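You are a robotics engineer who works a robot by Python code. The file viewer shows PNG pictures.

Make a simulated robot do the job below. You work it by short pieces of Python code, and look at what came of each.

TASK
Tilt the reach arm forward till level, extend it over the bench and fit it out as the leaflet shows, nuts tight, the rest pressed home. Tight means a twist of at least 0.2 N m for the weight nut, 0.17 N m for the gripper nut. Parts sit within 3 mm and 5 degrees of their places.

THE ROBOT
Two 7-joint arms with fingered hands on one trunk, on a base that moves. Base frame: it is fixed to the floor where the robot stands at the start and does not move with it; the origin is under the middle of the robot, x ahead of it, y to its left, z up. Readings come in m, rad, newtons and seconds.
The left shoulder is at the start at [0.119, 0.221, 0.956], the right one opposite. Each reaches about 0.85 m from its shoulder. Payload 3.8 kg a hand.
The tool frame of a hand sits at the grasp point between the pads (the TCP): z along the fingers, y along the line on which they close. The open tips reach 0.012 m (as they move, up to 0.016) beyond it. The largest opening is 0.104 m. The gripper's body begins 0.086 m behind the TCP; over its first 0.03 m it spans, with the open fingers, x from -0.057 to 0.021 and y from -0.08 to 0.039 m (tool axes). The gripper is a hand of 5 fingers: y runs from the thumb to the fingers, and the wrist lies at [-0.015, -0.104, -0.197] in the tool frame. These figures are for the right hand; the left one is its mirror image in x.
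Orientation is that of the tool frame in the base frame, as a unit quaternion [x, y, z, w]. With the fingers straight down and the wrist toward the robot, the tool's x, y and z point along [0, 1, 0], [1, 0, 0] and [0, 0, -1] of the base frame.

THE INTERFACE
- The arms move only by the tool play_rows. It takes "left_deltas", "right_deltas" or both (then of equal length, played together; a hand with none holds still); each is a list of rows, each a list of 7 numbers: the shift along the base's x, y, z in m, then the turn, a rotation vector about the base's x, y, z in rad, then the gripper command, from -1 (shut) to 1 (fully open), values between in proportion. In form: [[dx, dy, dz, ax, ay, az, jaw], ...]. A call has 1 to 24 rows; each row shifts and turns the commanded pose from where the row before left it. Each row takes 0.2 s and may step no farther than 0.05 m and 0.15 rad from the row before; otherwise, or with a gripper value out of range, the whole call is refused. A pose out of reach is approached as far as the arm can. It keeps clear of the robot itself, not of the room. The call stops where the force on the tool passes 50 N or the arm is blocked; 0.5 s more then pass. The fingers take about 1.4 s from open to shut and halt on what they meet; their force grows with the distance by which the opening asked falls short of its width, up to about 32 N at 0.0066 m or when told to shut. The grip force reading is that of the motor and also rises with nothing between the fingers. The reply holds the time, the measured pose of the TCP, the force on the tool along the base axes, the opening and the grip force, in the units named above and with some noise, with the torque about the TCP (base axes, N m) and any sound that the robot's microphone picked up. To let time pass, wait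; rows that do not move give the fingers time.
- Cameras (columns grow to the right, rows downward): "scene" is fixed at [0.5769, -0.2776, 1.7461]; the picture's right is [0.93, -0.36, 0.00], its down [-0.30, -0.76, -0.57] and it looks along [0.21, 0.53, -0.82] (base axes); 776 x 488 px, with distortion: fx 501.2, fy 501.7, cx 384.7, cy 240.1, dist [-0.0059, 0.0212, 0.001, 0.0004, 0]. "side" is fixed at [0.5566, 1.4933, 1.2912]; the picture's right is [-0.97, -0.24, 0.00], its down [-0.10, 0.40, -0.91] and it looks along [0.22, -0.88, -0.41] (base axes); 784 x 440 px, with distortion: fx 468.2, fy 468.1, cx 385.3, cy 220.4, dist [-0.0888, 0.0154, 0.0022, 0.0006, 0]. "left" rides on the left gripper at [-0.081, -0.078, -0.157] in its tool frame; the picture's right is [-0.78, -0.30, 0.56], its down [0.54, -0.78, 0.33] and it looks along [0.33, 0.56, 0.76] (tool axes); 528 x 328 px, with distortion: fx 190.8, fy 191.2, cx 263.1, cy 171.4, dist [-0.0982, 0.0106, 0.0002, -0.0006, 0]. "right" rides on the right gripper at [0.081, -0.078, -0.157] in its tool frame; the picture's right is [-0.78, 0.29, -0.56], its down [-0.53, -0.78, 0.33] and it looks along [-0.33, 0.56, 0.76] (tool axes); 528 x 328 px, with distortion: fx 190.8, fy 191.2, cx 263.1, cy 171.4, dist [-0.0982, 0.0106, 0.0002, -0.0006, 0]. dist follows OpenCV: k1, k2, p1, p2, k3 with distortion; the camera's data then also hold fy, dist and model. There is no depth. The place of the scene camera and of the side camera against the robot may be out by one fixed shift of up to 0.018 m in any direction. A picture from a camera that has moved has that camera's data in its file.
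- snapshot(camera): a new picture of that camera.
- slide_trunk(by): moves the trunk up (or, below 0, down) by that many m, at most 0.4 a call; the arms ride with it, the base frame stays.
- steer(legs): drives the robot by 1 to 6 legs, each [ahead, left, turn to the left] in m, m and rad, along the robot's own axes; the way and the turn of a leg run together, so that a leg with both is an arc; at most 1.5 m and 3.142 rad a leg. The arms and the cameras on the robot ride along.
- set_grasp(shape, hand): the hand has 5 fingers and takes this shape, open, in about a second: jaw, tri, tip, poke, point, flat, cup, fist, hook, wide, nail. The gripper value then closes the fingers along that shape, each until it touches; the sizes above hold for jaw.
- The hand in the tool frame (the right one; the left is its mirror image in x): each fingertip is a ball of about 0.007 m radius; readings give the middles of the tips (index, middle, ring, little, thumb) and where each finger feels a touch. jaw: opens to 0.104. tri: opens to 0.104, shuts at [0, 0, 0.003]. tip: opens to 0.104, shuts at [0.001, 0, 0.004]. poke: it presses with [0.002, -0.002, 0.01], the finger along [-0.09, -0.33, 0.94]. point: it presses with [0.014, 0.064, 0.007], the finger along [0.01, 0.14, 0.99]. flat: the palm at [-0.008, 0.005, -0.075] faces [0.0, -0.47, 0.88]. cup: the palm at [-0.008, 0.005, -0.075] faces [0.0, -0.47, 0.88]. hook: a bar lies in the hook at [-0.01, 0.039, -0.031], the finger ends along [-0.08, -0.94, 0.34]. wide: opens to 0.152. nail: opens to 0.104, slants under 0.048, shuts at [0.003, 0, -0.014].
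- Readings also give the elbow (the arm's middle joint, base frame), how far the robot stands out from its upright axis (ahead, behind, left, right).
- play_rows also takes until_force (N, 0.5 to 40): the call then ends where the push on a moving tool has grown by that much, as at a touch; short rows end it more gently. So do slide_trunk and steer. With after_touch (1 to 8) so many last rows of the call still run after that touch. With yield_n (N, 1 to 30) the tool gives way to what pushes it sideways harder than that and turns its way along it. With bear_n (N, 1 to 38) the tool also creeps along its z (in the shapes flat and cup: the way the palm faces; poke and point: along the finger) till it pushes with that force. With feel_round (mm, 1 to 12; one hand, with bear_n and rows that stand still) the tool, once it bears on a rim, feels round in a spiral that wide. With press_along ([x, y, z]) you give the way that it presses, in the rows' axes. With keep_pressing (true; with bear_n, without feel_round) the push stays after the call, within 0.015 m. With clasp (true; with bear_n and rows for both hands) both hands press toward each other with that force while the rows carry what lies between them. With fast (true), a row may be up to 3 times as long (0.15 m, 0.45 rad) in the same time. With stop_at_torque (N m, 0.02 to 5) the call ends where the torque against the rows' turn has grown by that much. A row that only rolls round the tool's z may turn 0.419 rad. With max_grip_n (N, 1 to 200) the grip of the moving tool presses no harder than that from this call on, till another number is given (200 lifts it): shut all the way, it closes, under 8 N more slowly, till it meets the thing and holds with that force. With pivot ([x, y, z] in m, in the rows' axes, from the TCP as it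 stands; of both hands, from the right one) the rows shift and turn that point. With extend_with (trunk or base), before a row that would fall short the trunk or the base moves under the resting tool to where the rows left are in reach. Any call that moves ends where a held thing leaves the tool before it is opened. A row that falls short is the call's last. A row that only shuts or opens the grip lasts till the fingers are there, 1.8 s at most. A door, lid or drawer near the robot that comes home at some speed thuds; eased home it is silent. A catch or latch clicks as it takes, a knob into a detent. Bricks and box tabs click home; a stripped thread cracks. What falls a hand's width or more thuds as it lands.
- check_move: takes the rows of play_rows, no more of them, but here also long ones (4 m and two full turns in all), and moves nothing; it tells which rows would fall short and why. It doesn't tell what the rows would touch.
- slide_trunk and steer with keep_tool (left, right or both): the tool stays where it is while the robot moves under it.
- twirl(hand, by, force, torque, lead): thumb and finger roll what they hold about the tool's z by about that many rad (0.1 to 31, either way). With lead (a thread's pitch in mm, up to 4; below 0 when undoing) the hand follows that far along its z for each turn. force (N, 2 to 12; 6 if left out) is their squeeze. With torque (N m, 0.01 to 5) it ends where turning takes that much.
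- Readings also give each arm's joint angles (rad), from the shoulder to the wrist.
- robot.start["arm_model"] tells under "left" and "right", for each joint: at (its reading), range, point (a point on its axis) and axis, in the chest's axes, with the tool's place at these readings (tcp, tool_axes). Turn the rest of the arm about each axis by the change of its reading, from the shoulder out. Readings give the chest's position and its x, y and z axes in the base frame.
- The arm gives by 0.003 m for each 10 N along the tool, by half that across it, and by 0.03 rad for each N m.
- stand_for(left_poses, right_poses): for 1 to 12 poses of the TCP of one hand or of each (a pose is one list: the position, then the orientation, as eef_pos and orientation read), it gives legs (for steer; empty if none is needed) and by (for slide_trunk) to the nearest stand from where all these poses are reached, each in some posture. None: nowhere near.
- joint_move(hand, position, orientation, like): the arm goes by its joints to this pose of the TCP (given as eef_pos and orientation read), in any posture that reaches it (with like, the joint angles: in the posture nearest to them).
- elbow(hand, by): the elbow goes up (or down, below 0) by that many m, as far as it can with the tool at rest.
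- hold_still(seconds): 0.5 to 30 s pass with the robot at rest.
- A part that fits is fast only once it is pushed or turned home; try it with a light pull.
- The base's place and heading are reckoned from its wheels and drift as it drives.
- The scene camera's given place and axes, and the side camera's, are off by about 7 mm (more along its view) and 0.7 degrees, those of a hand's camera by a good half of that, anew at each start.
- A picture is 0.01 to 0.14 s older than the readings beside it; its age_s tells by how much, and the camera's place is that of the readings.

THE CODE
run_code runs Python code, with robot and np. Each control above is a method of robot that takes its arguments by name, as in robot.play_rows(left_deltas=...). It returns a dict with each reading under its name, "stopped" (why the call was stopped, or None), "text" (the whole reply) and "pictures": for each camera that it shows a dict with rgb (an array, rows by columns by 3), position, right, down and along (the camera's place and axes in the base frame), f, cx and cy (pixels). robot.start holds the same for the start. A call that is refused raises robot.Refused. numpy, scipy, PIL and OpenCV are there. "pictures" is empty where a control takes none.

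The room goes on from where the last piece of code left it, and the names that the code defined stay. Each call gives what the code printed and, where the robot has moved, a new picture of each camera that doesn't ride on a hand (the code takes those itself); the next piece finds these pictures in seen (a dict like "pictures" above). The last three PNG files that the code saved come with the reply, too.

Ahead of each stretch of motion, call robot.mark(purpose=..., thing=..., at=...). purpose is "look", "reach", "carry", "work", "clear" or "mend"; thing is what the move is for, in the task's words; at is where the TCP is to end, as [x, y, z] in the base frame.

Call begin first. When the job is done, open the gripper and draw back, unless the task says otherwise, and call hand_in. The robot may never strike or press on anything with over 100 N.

Request:
begin()

```text
The code runs in /workdir/runs/start0.
time_s: 0.0
left_eef_pos: [0.4369, 0.4099, 1.1376]
left_orientation: [0.707, 0.707, 0.0, 0.0]
left_wrist_force: [-0.2, -0.3, -0.6]
left_ft_torque: [0.01, -0.01, -0.02]
left_gripper_width: 0.1038
left_finger_force: 0.1
left_shape: jaw
left_fingertips: [[-0.006, 0.0576, 0.0033], [0.0112, 0.0588, 0.0039], [0.0285, 0.0599, 0.0006], [0.0436, 0.0569, -0.0194], [-0.0003, -0.0588, 0.0019]]
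left_joint angles: [2.861, 1.272, -1.365, 1.574, 1.651, -2.011, 0.326]
left_elbow: [0.1897, 0.4932, 1.0469]
right_eef_pos: [0.5249, -0.0929, 1.1186]
right_orientation: [0.707, 0.708, 0.001, -0.001]
right_wrist_force: [-0.2, 0.5, 0.3]
right_ft_torque: [-0.02, 0.01, 0.0]
right_gripper_width: 0.1039
right_finger_force: 0.1
right_shape: jaw
right_fingertips: [[0.0063, 0.058, 0.0034], [-0.0118, 0.0586, 0.0039], [-0.0281, 0.0595, -0.0003], [-0.0424, 0.0558, -0.0196], [0.0001, -0.059, 0.0022]]
right_joint angles: [2.452, 0.508, -1.045, 1.56, -1.731, 2.009, -2.162]
right_elbow: [0.348, -0.3409, 1.0942]
trunk travel left (down, up): [-0.065, 0.392]
robot x, y, heading: [-0.0031, -0.003, 0.002]
stands out: [0.602, 0.389, 0.553, 0.419]
chest position: [0.0828, -0.0009, 0.9706]
chest axes: [[0.9217, 0.0, -0.3879], [0.0, 1.0, -0.0001], [0.3879, 0.0001, 0.9217]]
at 0 s; pictures: scene, side
```

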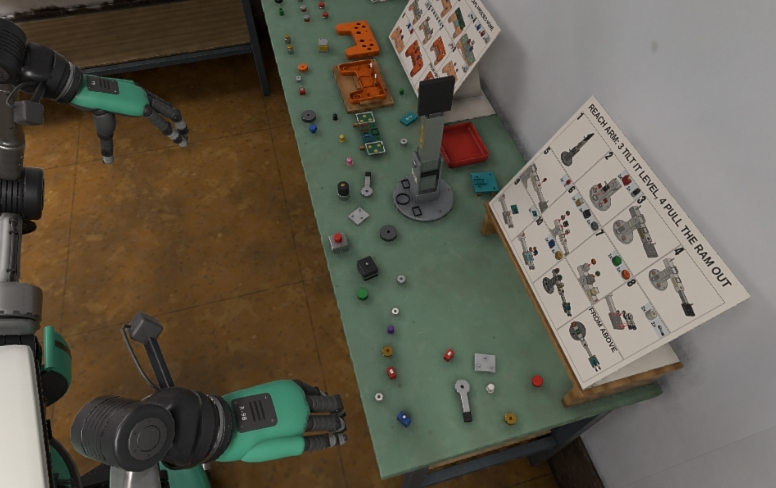

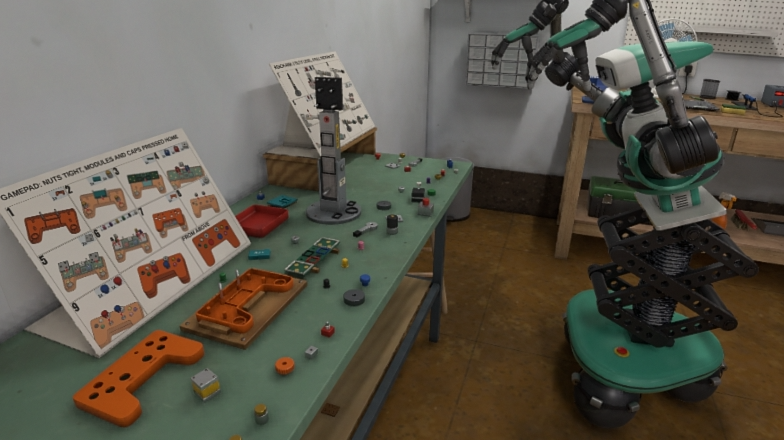

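```python
import numpy as np, cv2
from PIL import Image
print(robot.start.keys())
print(robot.start['text'])
pics=robot.start['pictures']
for k,v in pics.items():
    print(k,{a:(b if a!='rgb' else b.shape) for a,b in v.items()})
def save(name,arr,box=None,s=1):
    im=Image.fromarray(np.asarray(arr).astype(np.uint8))
    if box: im=im.crop(box)
    if s!=1: im=im.resize((int(im.width*s),int(im.height*s)),Image.LANCZOS)
    im.save(name)
save('a.png',pics['scene']['rgb'],(480,85,760,400),4)
save('b.png',pics['scene']['rgb'],(300,60,540,300),5)
save('c.png',pics['scene']['rgb'],(330,240,570,450),5)
print(robot.start['arm_model'])
```

```text
dict_keys(['stopped', 'text', 'time_s', 'left_eef_pos', 'left_orientation', 'left_wrist_force', 'left_ft_torque', 'left_gripper_width', 'left_finger_force', 'left_shape', 'left_fingertips', 'left_joint angles', 'left_elbow', 'right_eef_pos', 'right_orientation', 'right_wrist_force', 'right_ft_torque', 'right_gripper_width', 'right_finger_force', 'right_shape', 'right_fingertips', 'right_joint angles', 'right_elbow', 'trunk travel left (down, up)', 'robot x, y, heading', 'stands out', 'chest position', 'chest axes', 'pictures', 'arm_model'])
time_s: 0.0
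left_eef_pos: [0.4369, 0.4099, 1.1376]
left_orientation: [0.707, 0.707, 0.0, 0.0]
left_wrist_force: [-0.2, -0.3, -0.6]
left_ft_torque: [0.01, -0.01, -0.02]
left_gripper_width: 0.1038
left_finger_force: 0.1
left_shape: jaw
left_fingertips: [[-0.006, 0.0576, 0.0033], [0.0112, 0.0588, 0.0039], [0.0285, 0.0599, 0.0006], [0.0436, 0.0569, -0.0194], [-0.0003, -0.0588, 0.0019]]
left_joint angles: [2.861, 1.272, -1.365, 1.574, 1.651, -2.011, 0.326]
left_elbow: [0.1897, 0.4932, 1.0469]
right_eef_pos: [0.5249, -0.0929, 1.1186]
right_orientation: [0.707, 0.708, 0.001, -0.001]
right_wrist_force: [-0.2, 0.5, 0.3]
right_ft_torque: [-0.02, 0.01, 0.0]
right_gripper_width: 0.1039
right_finger_force: 0.1
right_shape: jaw
right_fingertips: [[0.0063, 0.058, 0.0034], [-0.0118, 0.0586, 0.0039], [-0.0281, 0.0595, -0.0003], [-0.0424, 0.0558, -0.0196], [0.0001, -0.059, 0.0022]]
right_joint angles: [2.452, 0.508, -1.045, 1.56, -1.731, 2.009, -2.162]
right_elbow: [0.348, -0.3409, 1.0942]
trunk travel left (down, up): [-0.065, 0.392]
robot x, y, heading: [-0.0031, -0.003, 0.002]
stands out: [0.602, 0.389, 0.553, 0.419]
chest position: [0.0828, -0.0009, 0.9706]
chest axes: [[0.9217, 0.0, -0.3879], [0.0, 1.0, -0.0001], [0.3879, 0.0001, 0.9217]]
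scene {'position': array([ 0.5769, -0.2776,  1.7461]), 'right': array([ 0.9323, -0.3617,  0.    ]), 'down': array([-0.2967, -0.7648, -0.5718]), 'along': array([ 0.2068,  0.5331, -0.8204]), 'f': 501.2, 'cx': 384.7, 'cy': 240.1, 'fy': 501.7, 'dist': array([-0.0059,  0.0212,  0.001 ,  0.0004,  0.    ]), 'model': 'radial', 'age_s': 0.097, 'rgb': (488, 776, 3)}
right {'position': array([ 0.4489, -0.013 ,  1.2757]), 'right': array([ 0.2982, -0.7764,  0.5553]), 'down': array([-0.7755, -0.5363, -0.3335]), 'along': array([ 0.5567, -0.3311, -0.7619]), 'f': 190.8, 'cx': 263.1, 'cy': 171.4, 'fy': 191.2, 'dist': array([-0.0982,  0.0106,  0.0002, -0.0006,  0.    ]), 'model': 'radial', 'age_s': 0.038, 'rgb': (328, 528, 3)}
left {'position': array([0.3583, 0.329 , 1.2935]), 'right': array([-0.298 , -0.7754, -0.5566]), 'down': array([-0.776 ,  0.5364, -0.3317]), 'along': array([ 0.5558,  0.3331, -0.7616]), 'f': 190.8, 'cx': 263.1, 'cy': 171.4, 'fy': 191.2, 'dist': array([-0.0982,  0.0106,  0.0002, -0.0006,  0.    ]), 'model': 'radial', 'age_s': 0.018, 'rgb': (328, 528, 3)}
side {'position': array([0.5566, 1.4933, 1.2912]), 'right': array([-0.9709, -0.2394,  0.    ]), 'down': array([-0.0991,  0.4017, -0.9104]), 'along': array([ 0.218 , -0.8839, -0.4137]), 'f': 468.2, 'cx': 385.3, 'cy': 220.4, 'fy': 468.1, 'dist': array([-0.0888,  0.0154,  0.0022,  0.0006,  0.    ]), 'model': 'radial', 'age_s': 0.099, 'rgb': (440, 784, 3)}
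{'left': {'at': [2.86042, 1.27269, -1.36555, 1.57341, 1.65143, -2.0101, 0.32638], 'range': [[-1.15192, 2.96706], [-0.40143, 2.56563], [-2.56563, 2.56563], [0.03491, 2.51327], [-2.86234, 2.86234], [-2.00713, 2.00713], [-3.00197, 3.00197]], 'point': [[0.0396, 0.152, 0.0002], [0.0396, 0.221, 0.0002], [0.0467, 0.3048, 0.0249], [0.0652, 0.4916, 0.1109], [0.0743, 0.4894, 0.2195], [0.0884, 0.4247, 0.4325], [0.1359, 0.4247, 0.4048]], 'axis': [[0.0, -1.0, -0.0001], [-0.9608, -0.0001, 0.2772], [-0.0814, -0.9559, -0.2823], [0.9947, -0.0598, -0.0841], [-0.0633, 0.2902, -0.9549], [-0.1614, -0.9472, -0.2772], [-0.8644, 0.0002, 0.5028]], 'slides': [False, False, False, False, False, False, False], 'tcp': [0.2612, 0.4097, 0.2912], 'tool_axes': [[0.0003, 1.0, 0.0001], [0.9217, -0.0003, 0.3878], [0.3878, 0.0, -0.9217]]}, 'right': {'at': [2.45131, 0.50737, -1.04615, 1.56032, -1.73172, 2.00818, -2.16211], 'range': [[-1.15192, 2.96706], [-0.40143, 2.56563], [-2.56563, 2.56563], [0.03491, 2.51327], [-2.86234, 2.86234], [-2.00713, 2.00713], [-3.00197, 3.00197]], 'point': [[0.0396, -0.1522, 0.0001], [0.0396, -0.2212, 0.0001], [0.0883, -0.2638, 0.0592], [0.1985, -0.3407, 0.216], [0.2032, -0.2765, 0.304], [0.178, -0.1089, 0.449], [0.2255, -0.1088, 0.4213]], 'axis': [[0.0, -1.0, -0.0001], [0.7713, 0.0001, -0.6365], [0.5563, -0.4859, 0.6741], [-0.8224, -0.4379, 0.3631], [-0.113, 0.7513, 0.6503], [-0.4186, 0.5576, -0.7169], [0.8642, 0.0017, -0.5032]], 'slides': [False, False, False, False, False, False, False], 'tcp': [0.3506, -0.0935, 0.3076], 'tool_axes': [[-0.0014, 1.0, 0.001], [0.9219, 0.0009, 0.3873], [0.3873, 0.0015, -0.9219]]}}
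at 0 s; pictures: a.png, b.png, c.png
```

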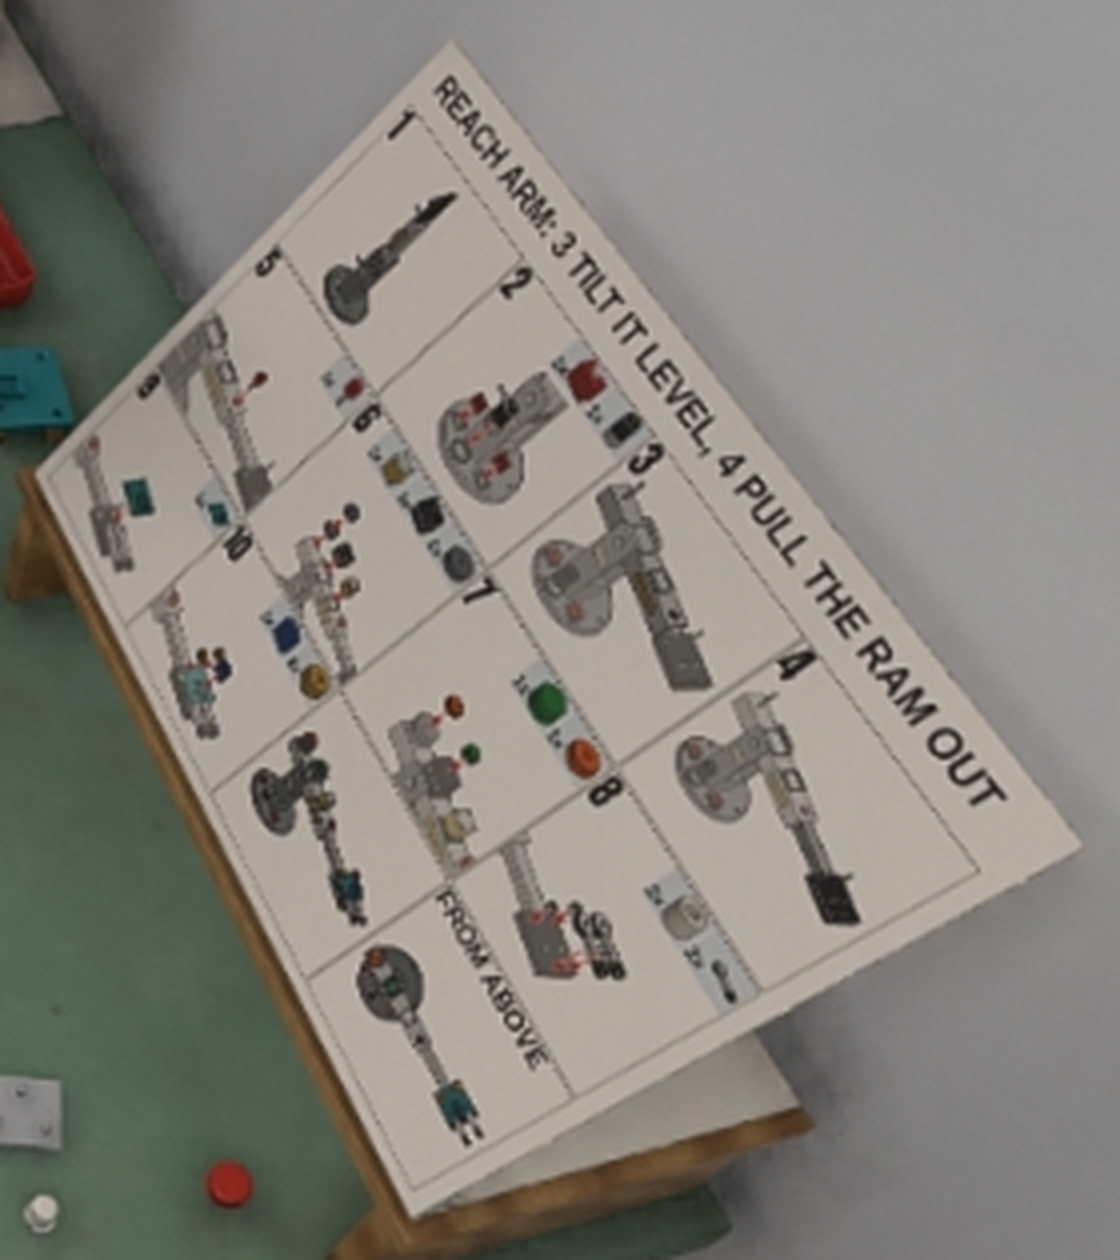

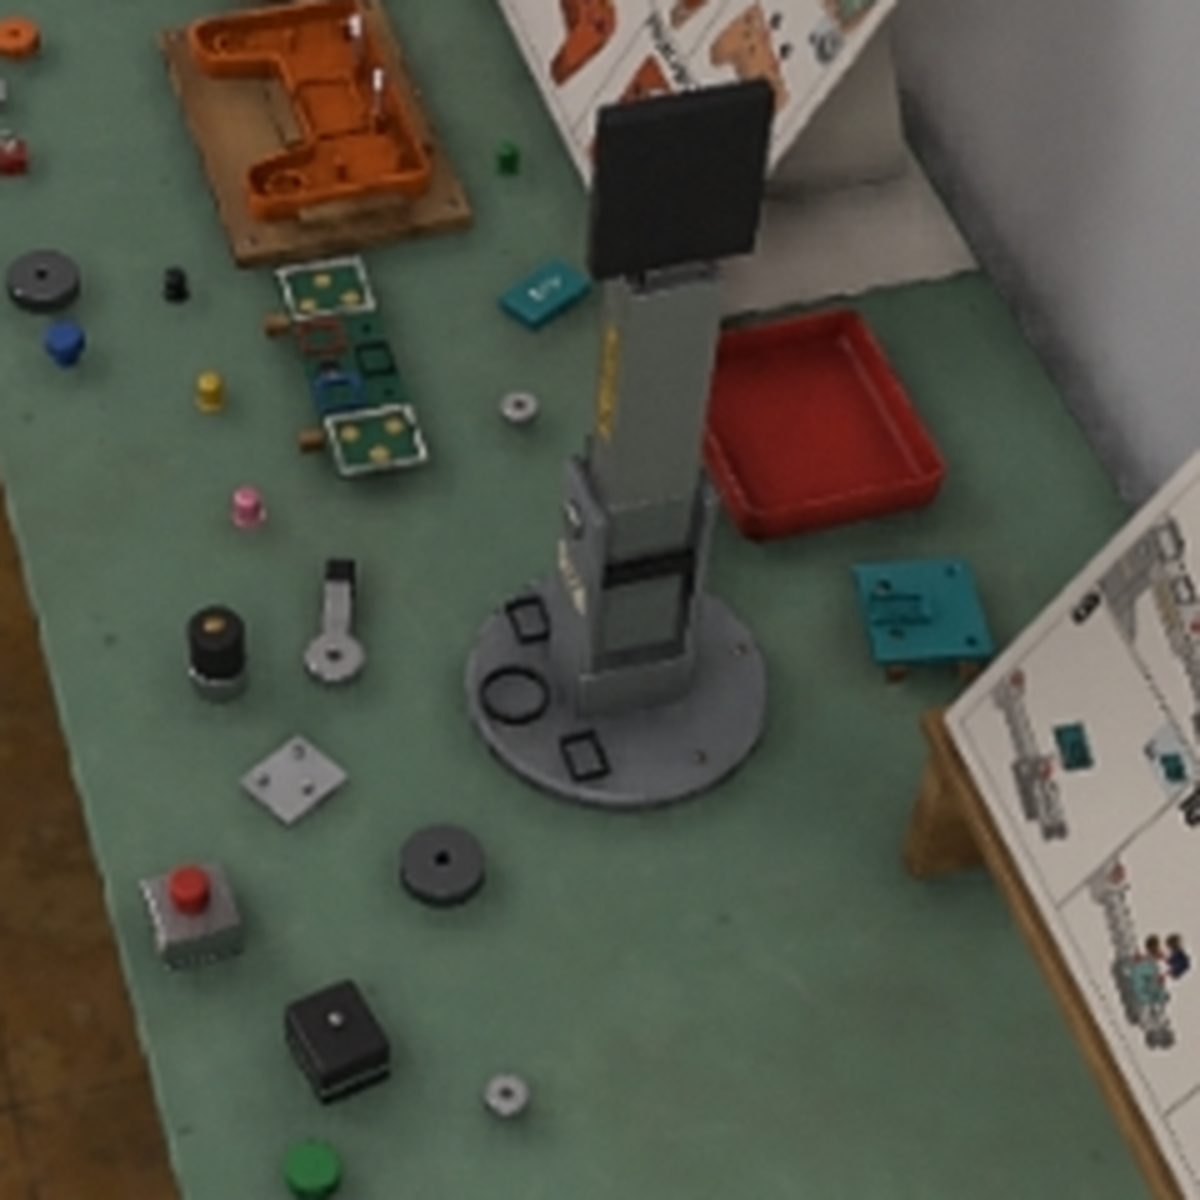

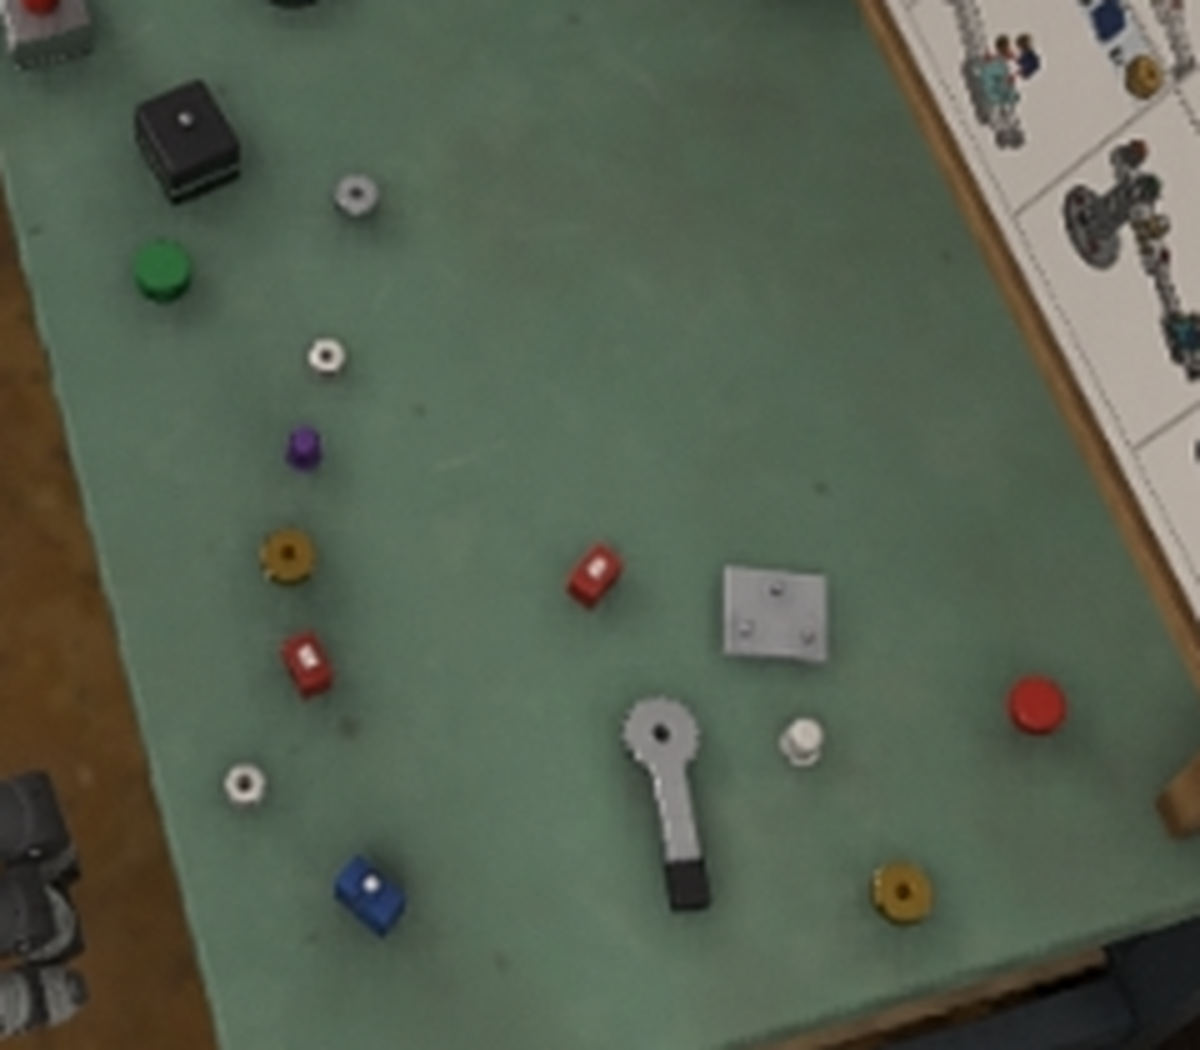

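```python
def snap(cam,n=1):
    acc=None
    for i in range(n):
        r=robot.snapshot(camera=cam)
        p=r['pictures'][cam]
        acc=p['rgb'].astype(np.float64) if acc is None else acc+p['rgb']
    p=dict(p); p['rgb']=acc/n
    return p
import time
t=time.time()
S0=snap('scene',12); D0=snap('side',12); print(time.time()-t)
L0=snap('left',6); R0=snap('right',6)
src=np.float32([[480+452/4,85+40/4],[480+1082/4,85+846/4],[480+412/4,85+1217/4],[480+35/4,85+472/4]])-0.5
W,H=1800,1300
M=cv2.getPerspectiveTransform(src,np.float32([[0,0],[W,0],[W,H],[0,H]]))
rect=cv2.warpPerspective(S0['rgb'].astype(np.float32),M,(W,H),flags=cv2.INTER_LANCZOS4)
save('a.png',np.clip(rect*1.25,0,255))
save('b.png',np.vstack([L0['rgb'],R0['rgb']]),None,2)
save('c.png',D0['rgb'],(150,40,480,400),4)
r=robot.snapshot(camera='scene');print(r['text'])
```

```text
8.093963384628296
taken
at 0 s; pictures: a.png, b.png, c.png
```

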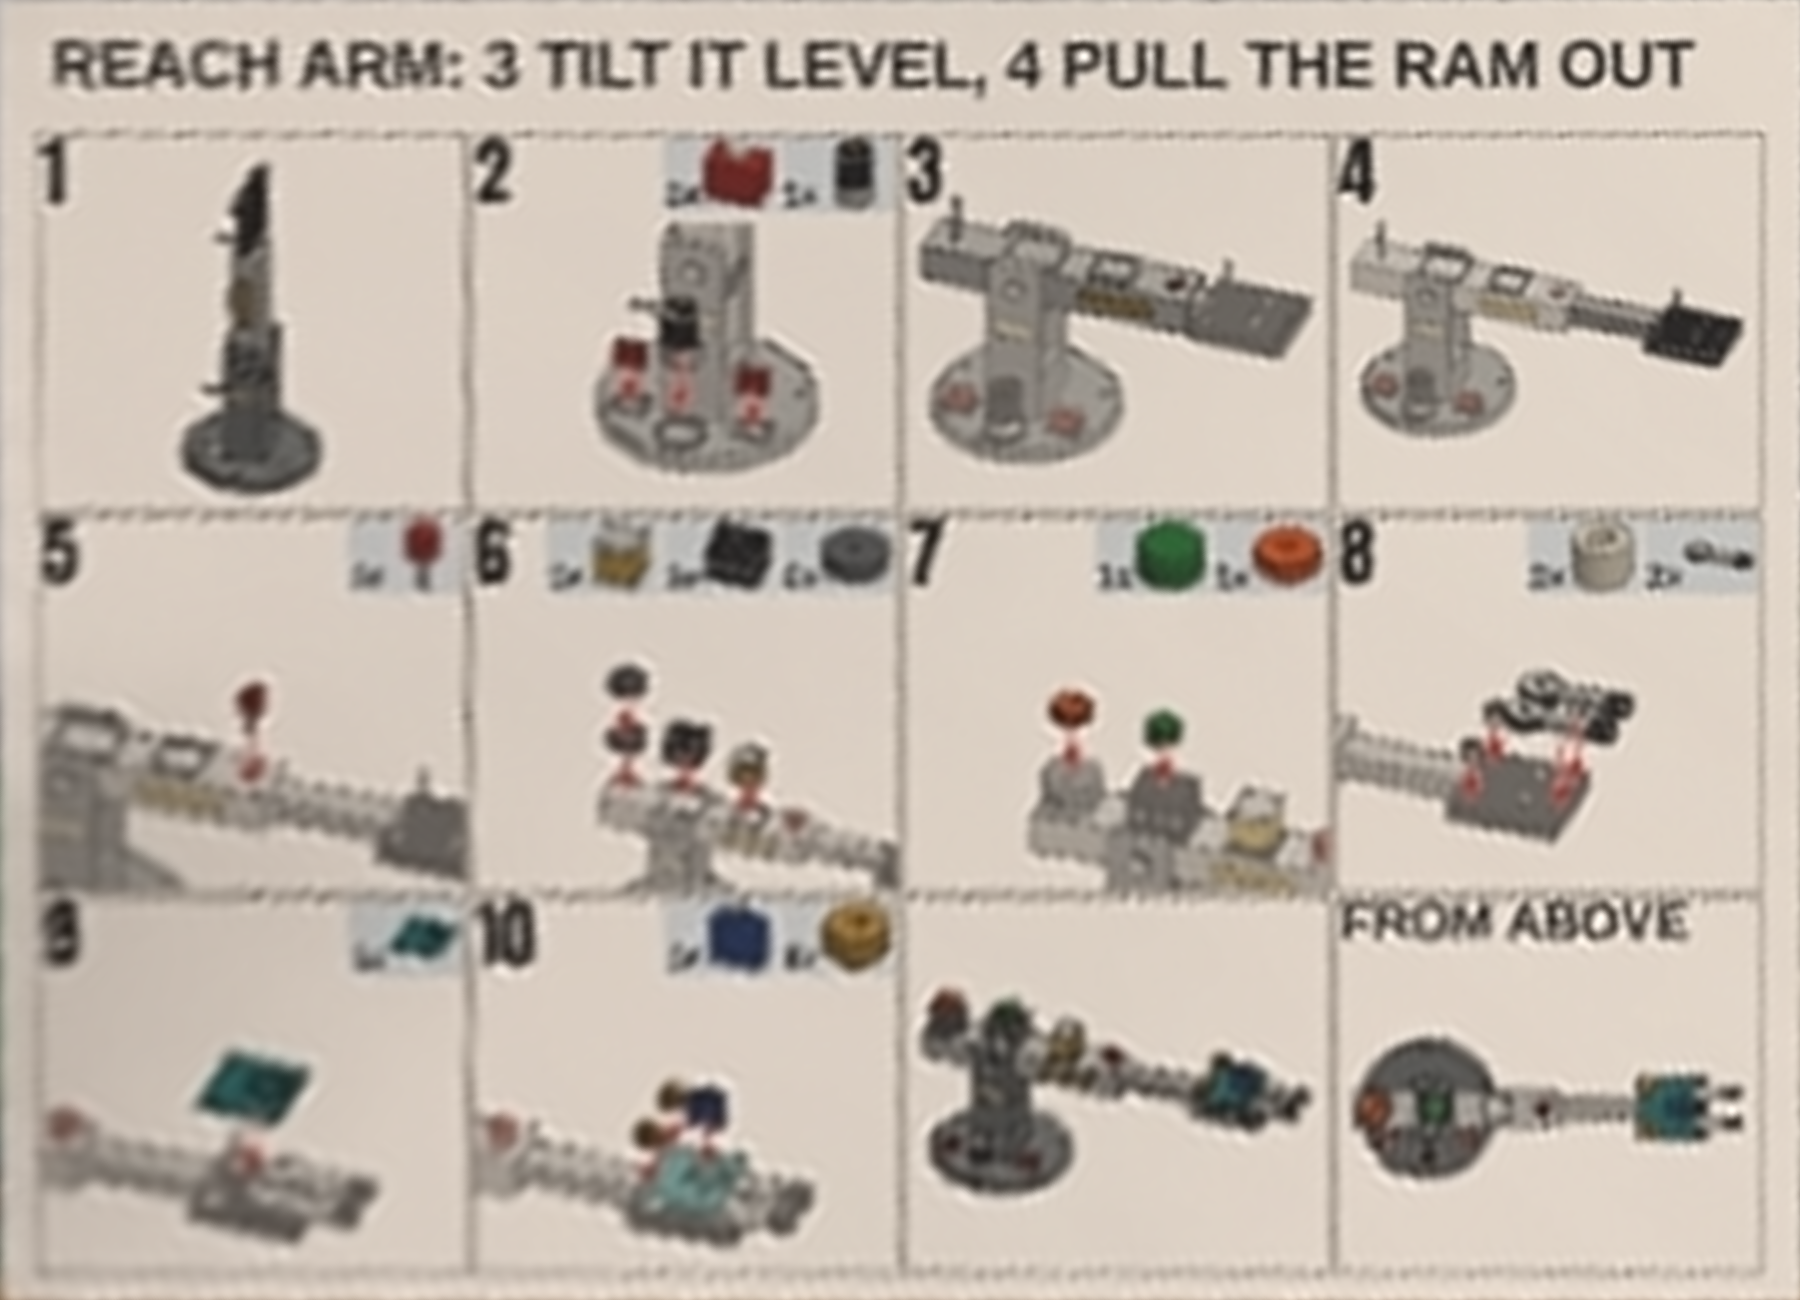

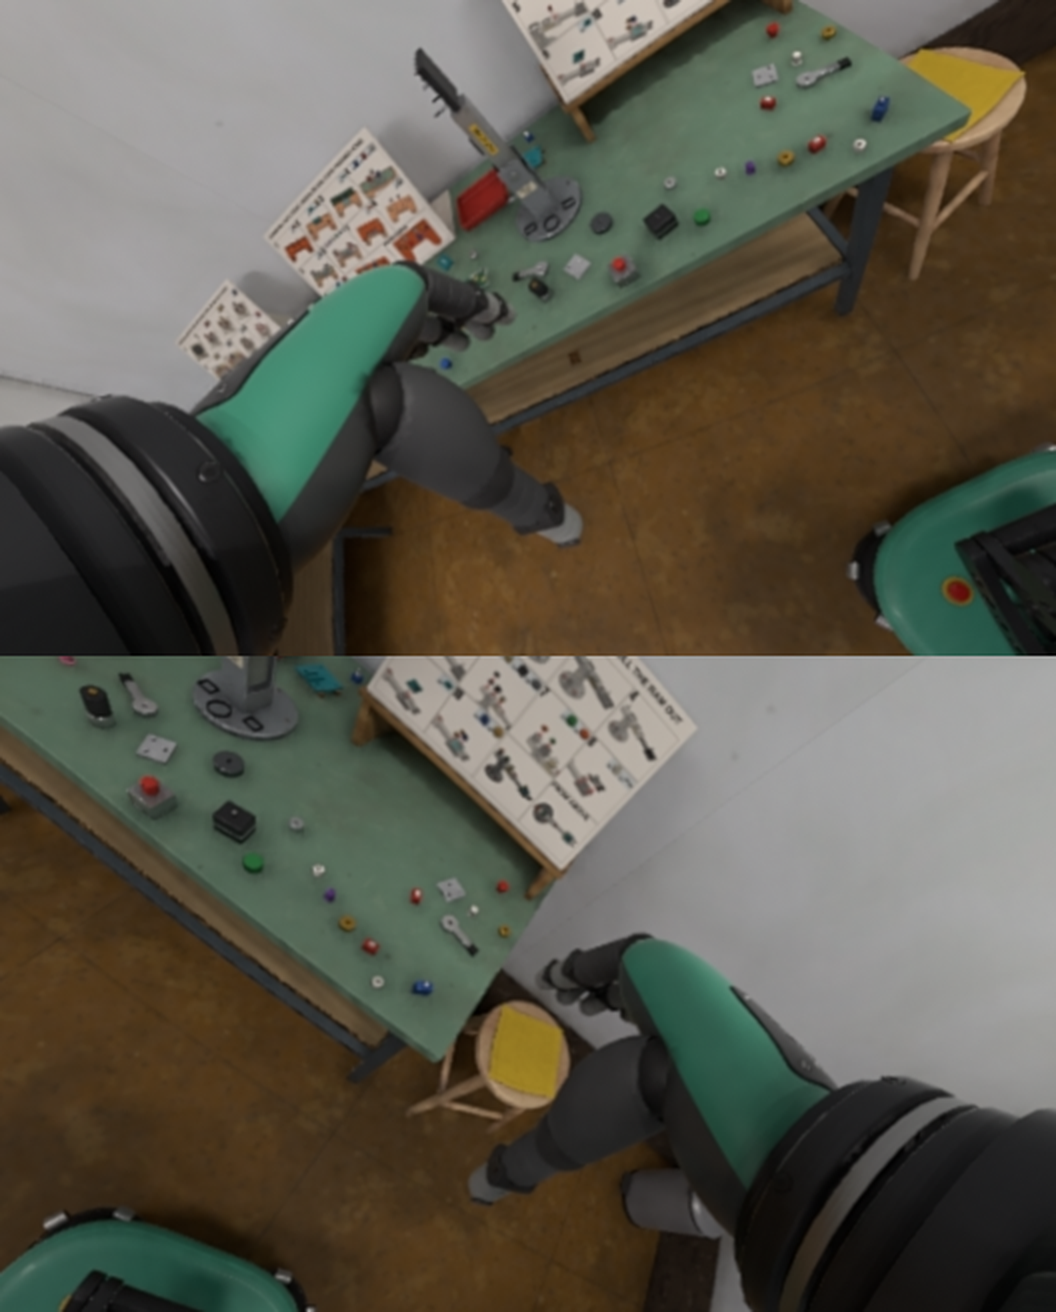

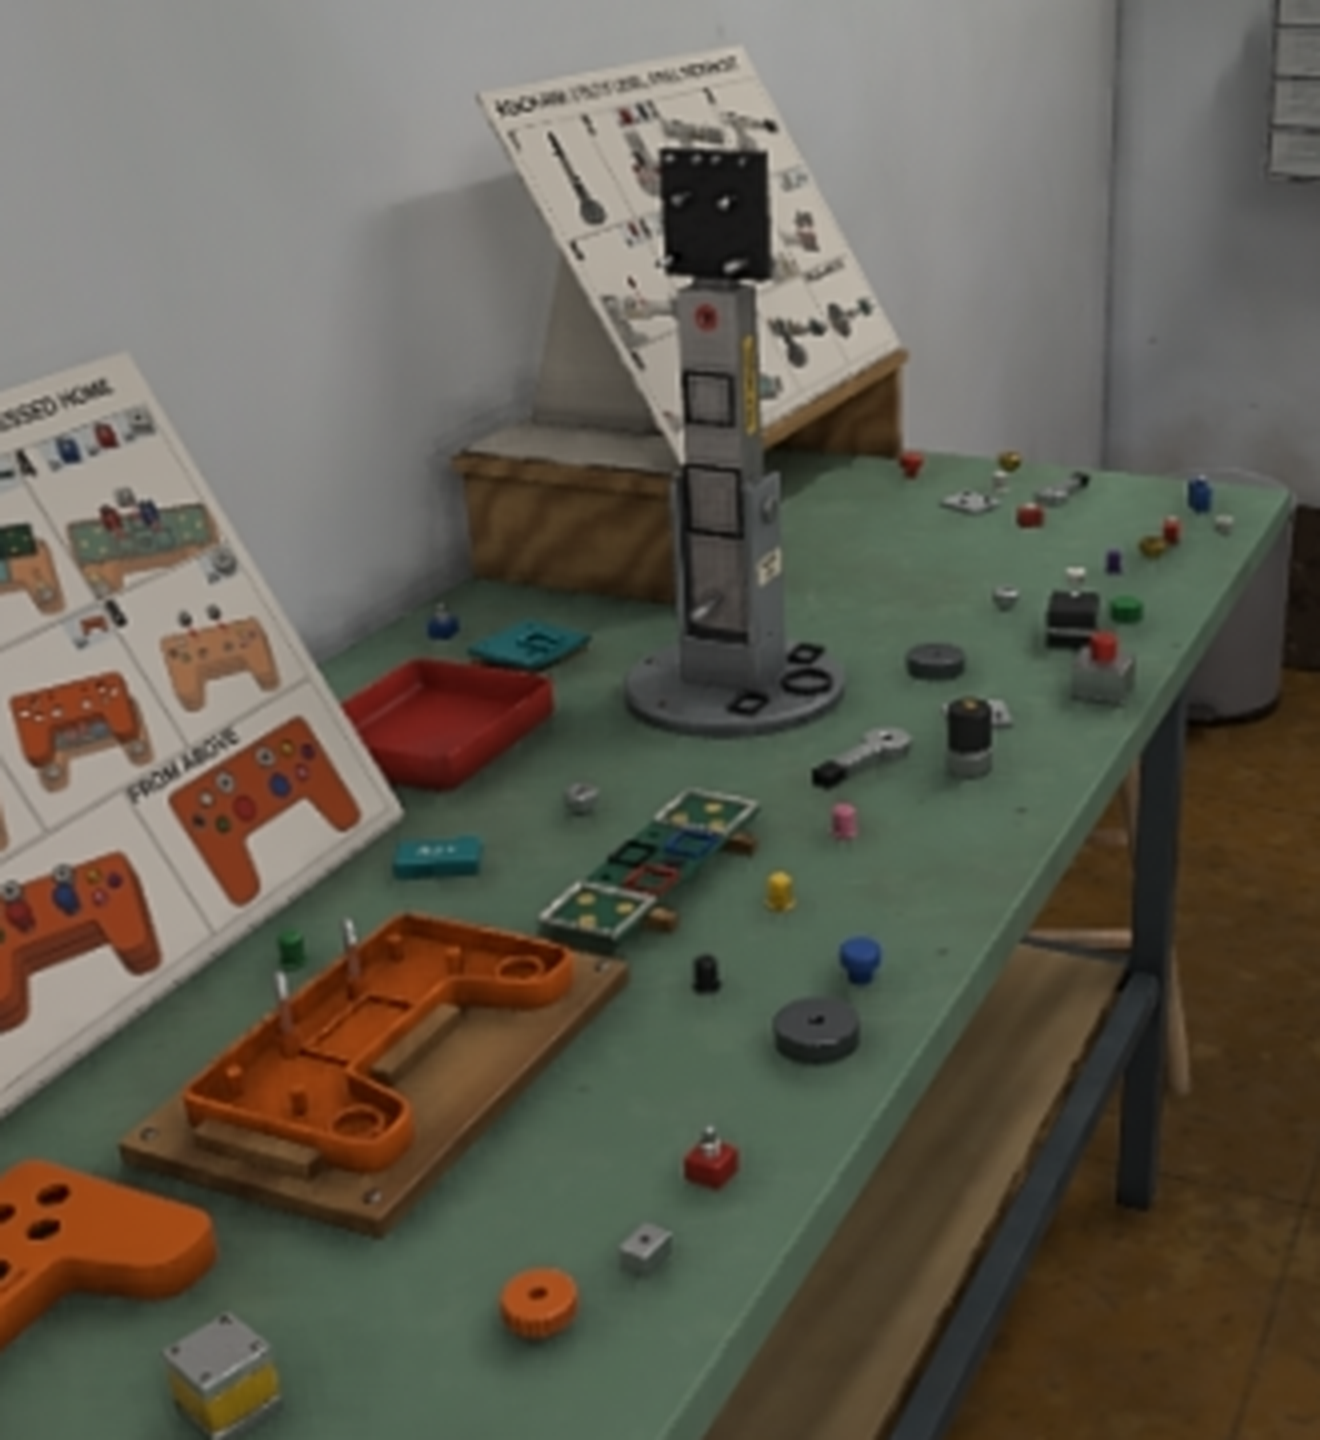

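```python
from scipy.spatial.transform import Rotation as Rot
def Kd(p):
    return np.array([[p['f'],0,p['cx']],[0,p.get('fy',p['f']),p['cy']],[0,0,1.]]),np.array(p['dist'],float)
def Rc(p):
    R=np.array([p['right'],p['down'],p['along']],float).T
    u,_,vt=np.linalg.svd(R); return u@vt
def ray(p,uv):
    K,d=Kd(p)
    x=cv2.undistortPointsIter(np.array(uv,float).reshape(-1,1,2),K,d,None,None,(3,100,1e-10)).reshape(-1,2)
    v=np.c_[x,np.ones(len(x))]@Rc(p).T
    v/=np.linalg.norm(v,axis=1,keepdims=True)
    return v[0] if np.ndim(uv)==1 else v
def proj(p,X):
    K,d=Kd(p); X=np.array(X,float)
    c=(X.reshape(-1,3)-p['position'])@Rc(p)
    uv=cv2.projectPoints(c,np.zeros(3),np.zeros(3),K,d)[0].reshape(-1,2)
    return uv[0] if X.ndim==1 else uv
def onz(p,uv,z):
    v=ray(p,uv); o=np.array(p['position'])
    if v.ndim==1: return o+v*(z-o[2])/v[2]
    return o+v*((z-o[2])/v[:,2])[:,None]
def tri(obs):
    A=np.zeros((3,3));b=np.zeros(3)
    for p,uv in obs:
        v=ray(p,uv);P=np.eye(3)-np.outer(v,v);A+=P;b+=P@p['position']
    X=np.linalg.solve(A,b)
    return X,[np.round(proj(p,X)-np.array(uv),1) for p,uv in obs]
np.set_printoptions(precision=4,suppress=True,linewidth=160)
def crop(name,p,box,s,grid=10,gain=1.0,pts=None,gamma=1.0):
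    x0,y0,x1,y1=[int(v) for v in box]
    a=np.asarray(p['rgb'],np.float32)
    M=np.array([[1/s,0,x0-0.5+0.5/s],[0,1/s,y0-0.5+0.5/s]])
    im=cv2.warpAffine(a,M,(int((x1-x0)*s),int((y1-y0)*s)),flags=cv2.INTER_CUBIC|cv2.WARP_INVERSE_MAP)
    im=(255*np.clip(im*gain/255,0,1)**gamma).astype(np.uint8).copy()
    if grid:
        for x in range((x0//grid+1)*grid,x1,grid):
            X=int((x-x0+0.5)*s); cv2.line(im,(X,0),(X,8),(255,255,0),1); cv2.putText(im,str(x),(X-12,20),0,0.4,(255,255,0),1)
        for y in range((y0//grid+1)*grid,y1,grid):
            Y=int((y-y0+0.5)*s); cv2.line(im,(0,Y),(8,Y),(255,255,0),1); cv2.putText(im,str(y),(10,Y+4),0,0.4,(255,255,0),1)
    if pts is not None:
        for u in np.array(pts).reshape(-1,2):
            c=(int((u[0]-x0+0.5)*s),int((u[1]-y0+0.5)*s)); cv2.drawMarker(im,c,(255,0,255),cv2.MARKER_CROSS,8,1)
    if name: Image.fromarray(im).save(name)
    return im
def sb(x,y): return (300+x/5-0.5,60+y/5-0.5)
def sc(x,y): return (330+x/5-0.5,240+y/5-0.5)
def dc(x,y): return (150+x/4-0.5,40+y/4-0.5)
def lb(x,y): return (x/2-0.5,y/2-0.5)
def rb(x,y): return (x/2-0.5,(y-656)/2-0.5)
P={'weight1':[(S0,sb(442,859)),(D0,dc(936,656)),(L0,lb(601,220)),(R0,rb(228,761))],
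'weight2':[(S0,sb(42,274)),(D0,dc(816,1020))],
'motor top':[(S0,sb(214,625)),(D0,dc(970,705)),(L0,lb(535,280)),(R0,rb(90,690))],
'estop':[(S0,sb(188,884)),(D0,dc(1103,638)),(L0,lb(618,263)),(R0,rb(149,783))],
'green':[(S0,sc(162,266)),(D0,dc(1126,603)),(L0,lb(702,215)),(R0,rb(252,861))],
'orange':[(S0,sb(15,35)),(D0,dc(538,1294))],
'pin':[(S0,sc(1038,704)),(D0,dc(911,457)),(L0,lb(772,29)),(R0,rb(502,886))],
'brass2':[(S0,sc(902,891)),(D0,dc(1010,457)),(L0,lb(828,31)),(R0,rb(504,930))],
'ring':[(S0,sb(515,694)),(D0,dc(806,681)),(R0,rb(218,712))],
'sock1':[(S0,sb(529,618)),(D0,dc(749,703)),(R0,rb(208,687))],
'sock2':[(S0,sb(585,755)),(D0,dc(805,653)),(R0,rb(253,724))],
'plate TL':[(S0,sb(604,108)),(D0,dc(767,152))],
'plate TR':[(S0,sb(768,86)),(D0,dc(662,150))],
}
for k,o in P.items(): print(k,*tri(o))
crop('a.png',S0,(260,0,420,130),8)
crop('b.png',D0,(0,280,400,440),4,20)
```

```text
weight1 [0.8394 0.3375 0.8039] [array([6.4, 4.6]), array([ 2.6, -0.8]), array([-1.1,  1.4]), array([-4.1, -3.4])]
weight2 [0.7773 0.805  0.8112] [array([ 2.8, -1.8]), array([4.8, 1.7])]
motor top [0.7826 0.4808 0.8367] [array([7.7, 4.7]), array([ 2.8, -1.7]), array([-0.9,  3. ]), array([-5.5, -5.2])]
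estop [0.7225 0.3486 0.8306] [array([6.8, 4.4]), array([ 2.7, -0.1]), array([-0.4,  0.5]), array([-6.3, -4.4])]
green [0.7273 0.2112 0.8047] [array([5.6, 3.9]), array([ 2.4, -0.2]), array([-0.6,  0. ]), array([-4.5, -2.9])]
orange [0.8202 1.0109 0.8158] [array([ 2.4, -1.9]), array([5.8, 2.4])]
pin [ 0.9672 -0.0854  0.8094] [array([2.8, 3.8]), array([2.3, 1.2]), array([-1.5, -0.9]), array([-1. , -1.9])]
brass2 [ 0.8859 -0.1258  0.8057] [array([2.4, 3.3]), array([1.9, 0.6]), array([-1.4, -0.9]), array([-1.2, -1.3])]
ring [0.9073 0.416  0.8049] [array([5.9, 4.3]), array([2.9, 1.2]), array([-4.9, -5.5])]
sock1 [0.9332 0.4583 0.8057] [array([6.1, 4. ]), array([2.5, 0.9]), array([-5.4, -4.9])]
sock2 [0.9238 0.37   0.8065] [array([5.8, 3.9]), array([2.4, 0.6]), array([-4.7, -4.3])]
plate TL [0.9237 0.4281 1.1466] [array([ 0.7, -0.8]), array([0.7, 0.5])]
plate TR [0.9904 0.4223 1.1442] [array([ 1.2, -1.7]), array([1.2, 1.1])]
at 0 s; pictures: a.png, b.png
```

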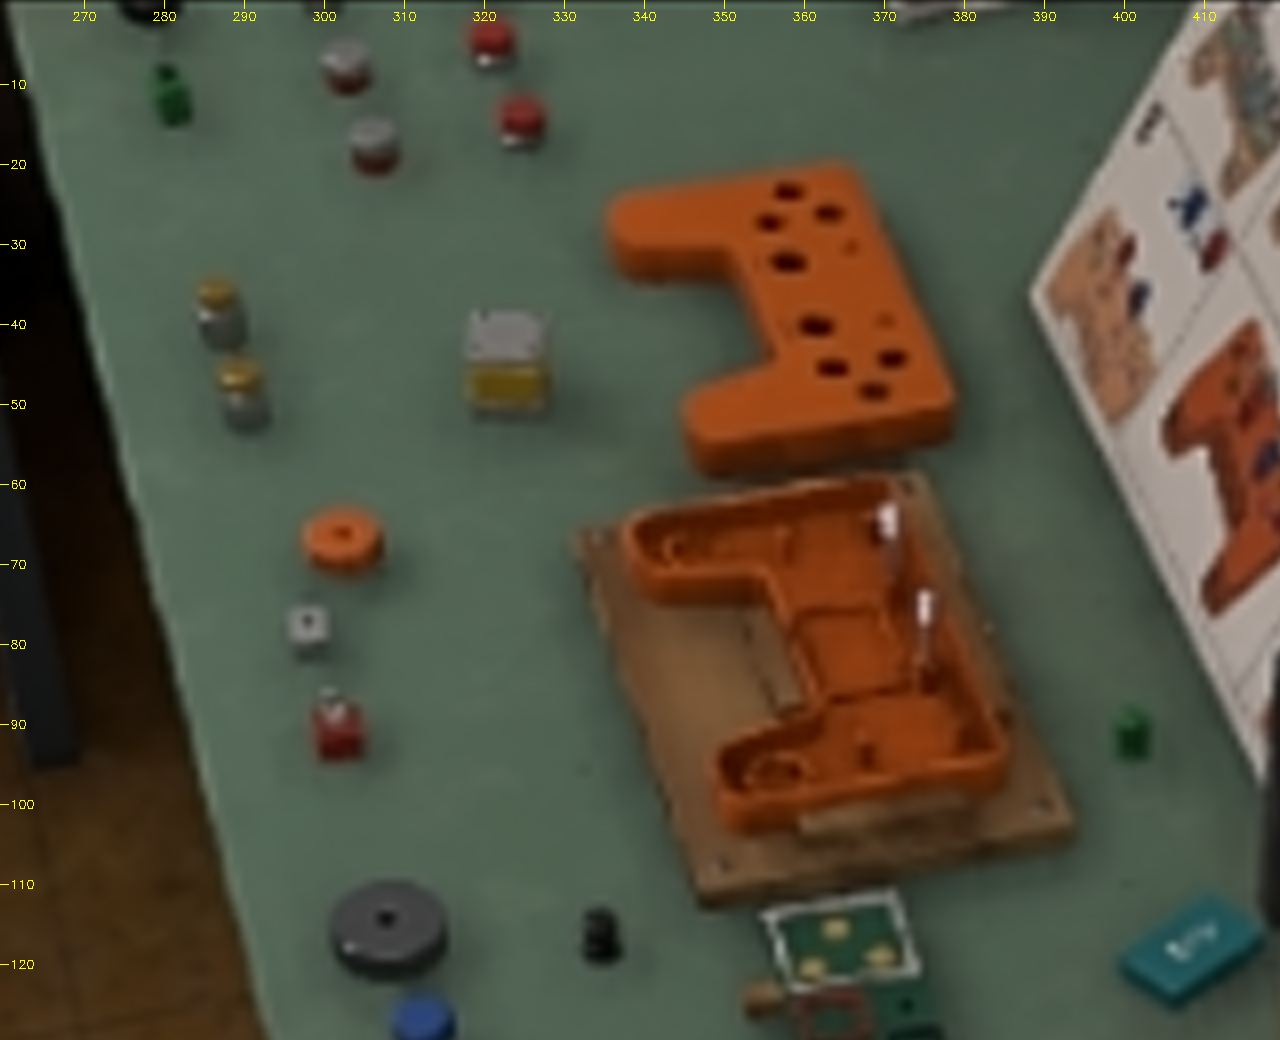

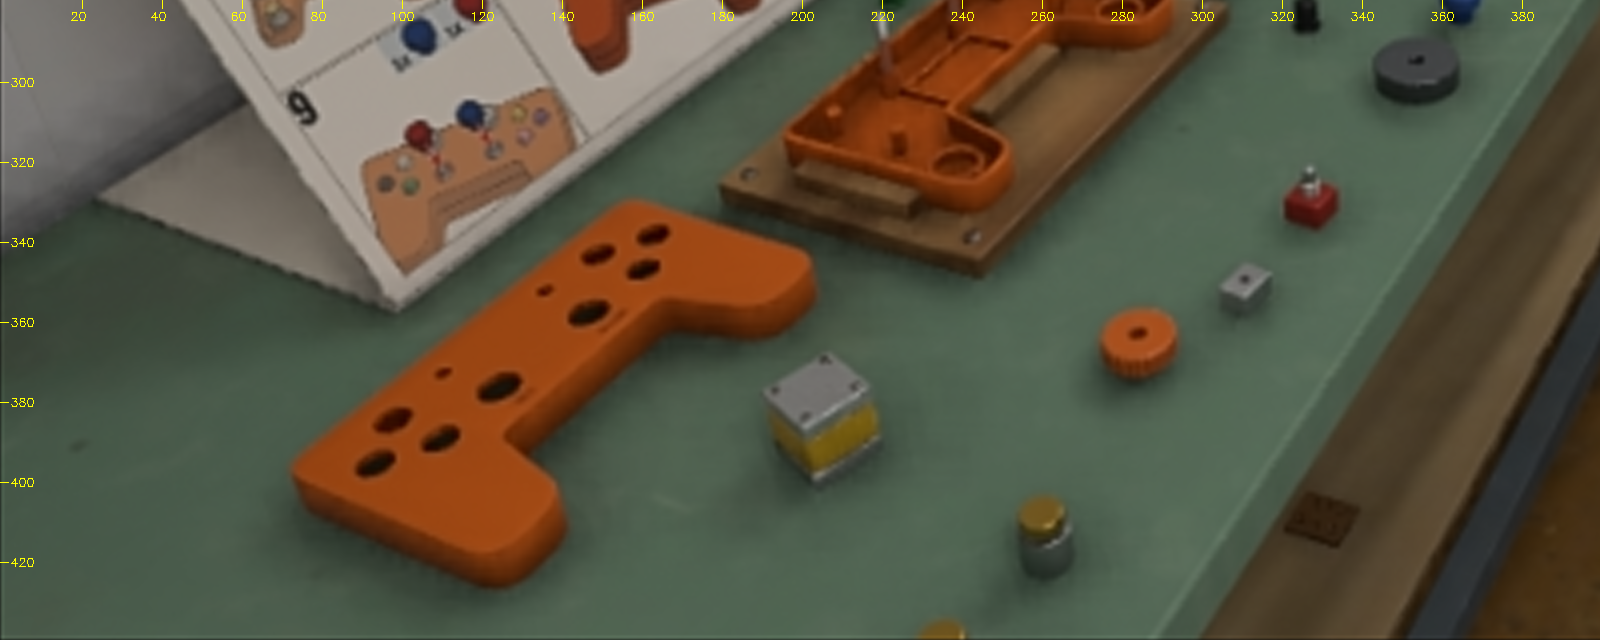

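```python
from scipy.optimize import least_squares
crop('a.png',D0,(380,140,784,440),4,20,gain=1.3)
crop('b.png',L0,(200,0,528,200),5,20,gain=1.2)
crop('c.png',R0,(0,0,300,220),5,20,gain=1.2)
```

```text
at 0 s; pictures: a.png, b.png, c.png
```

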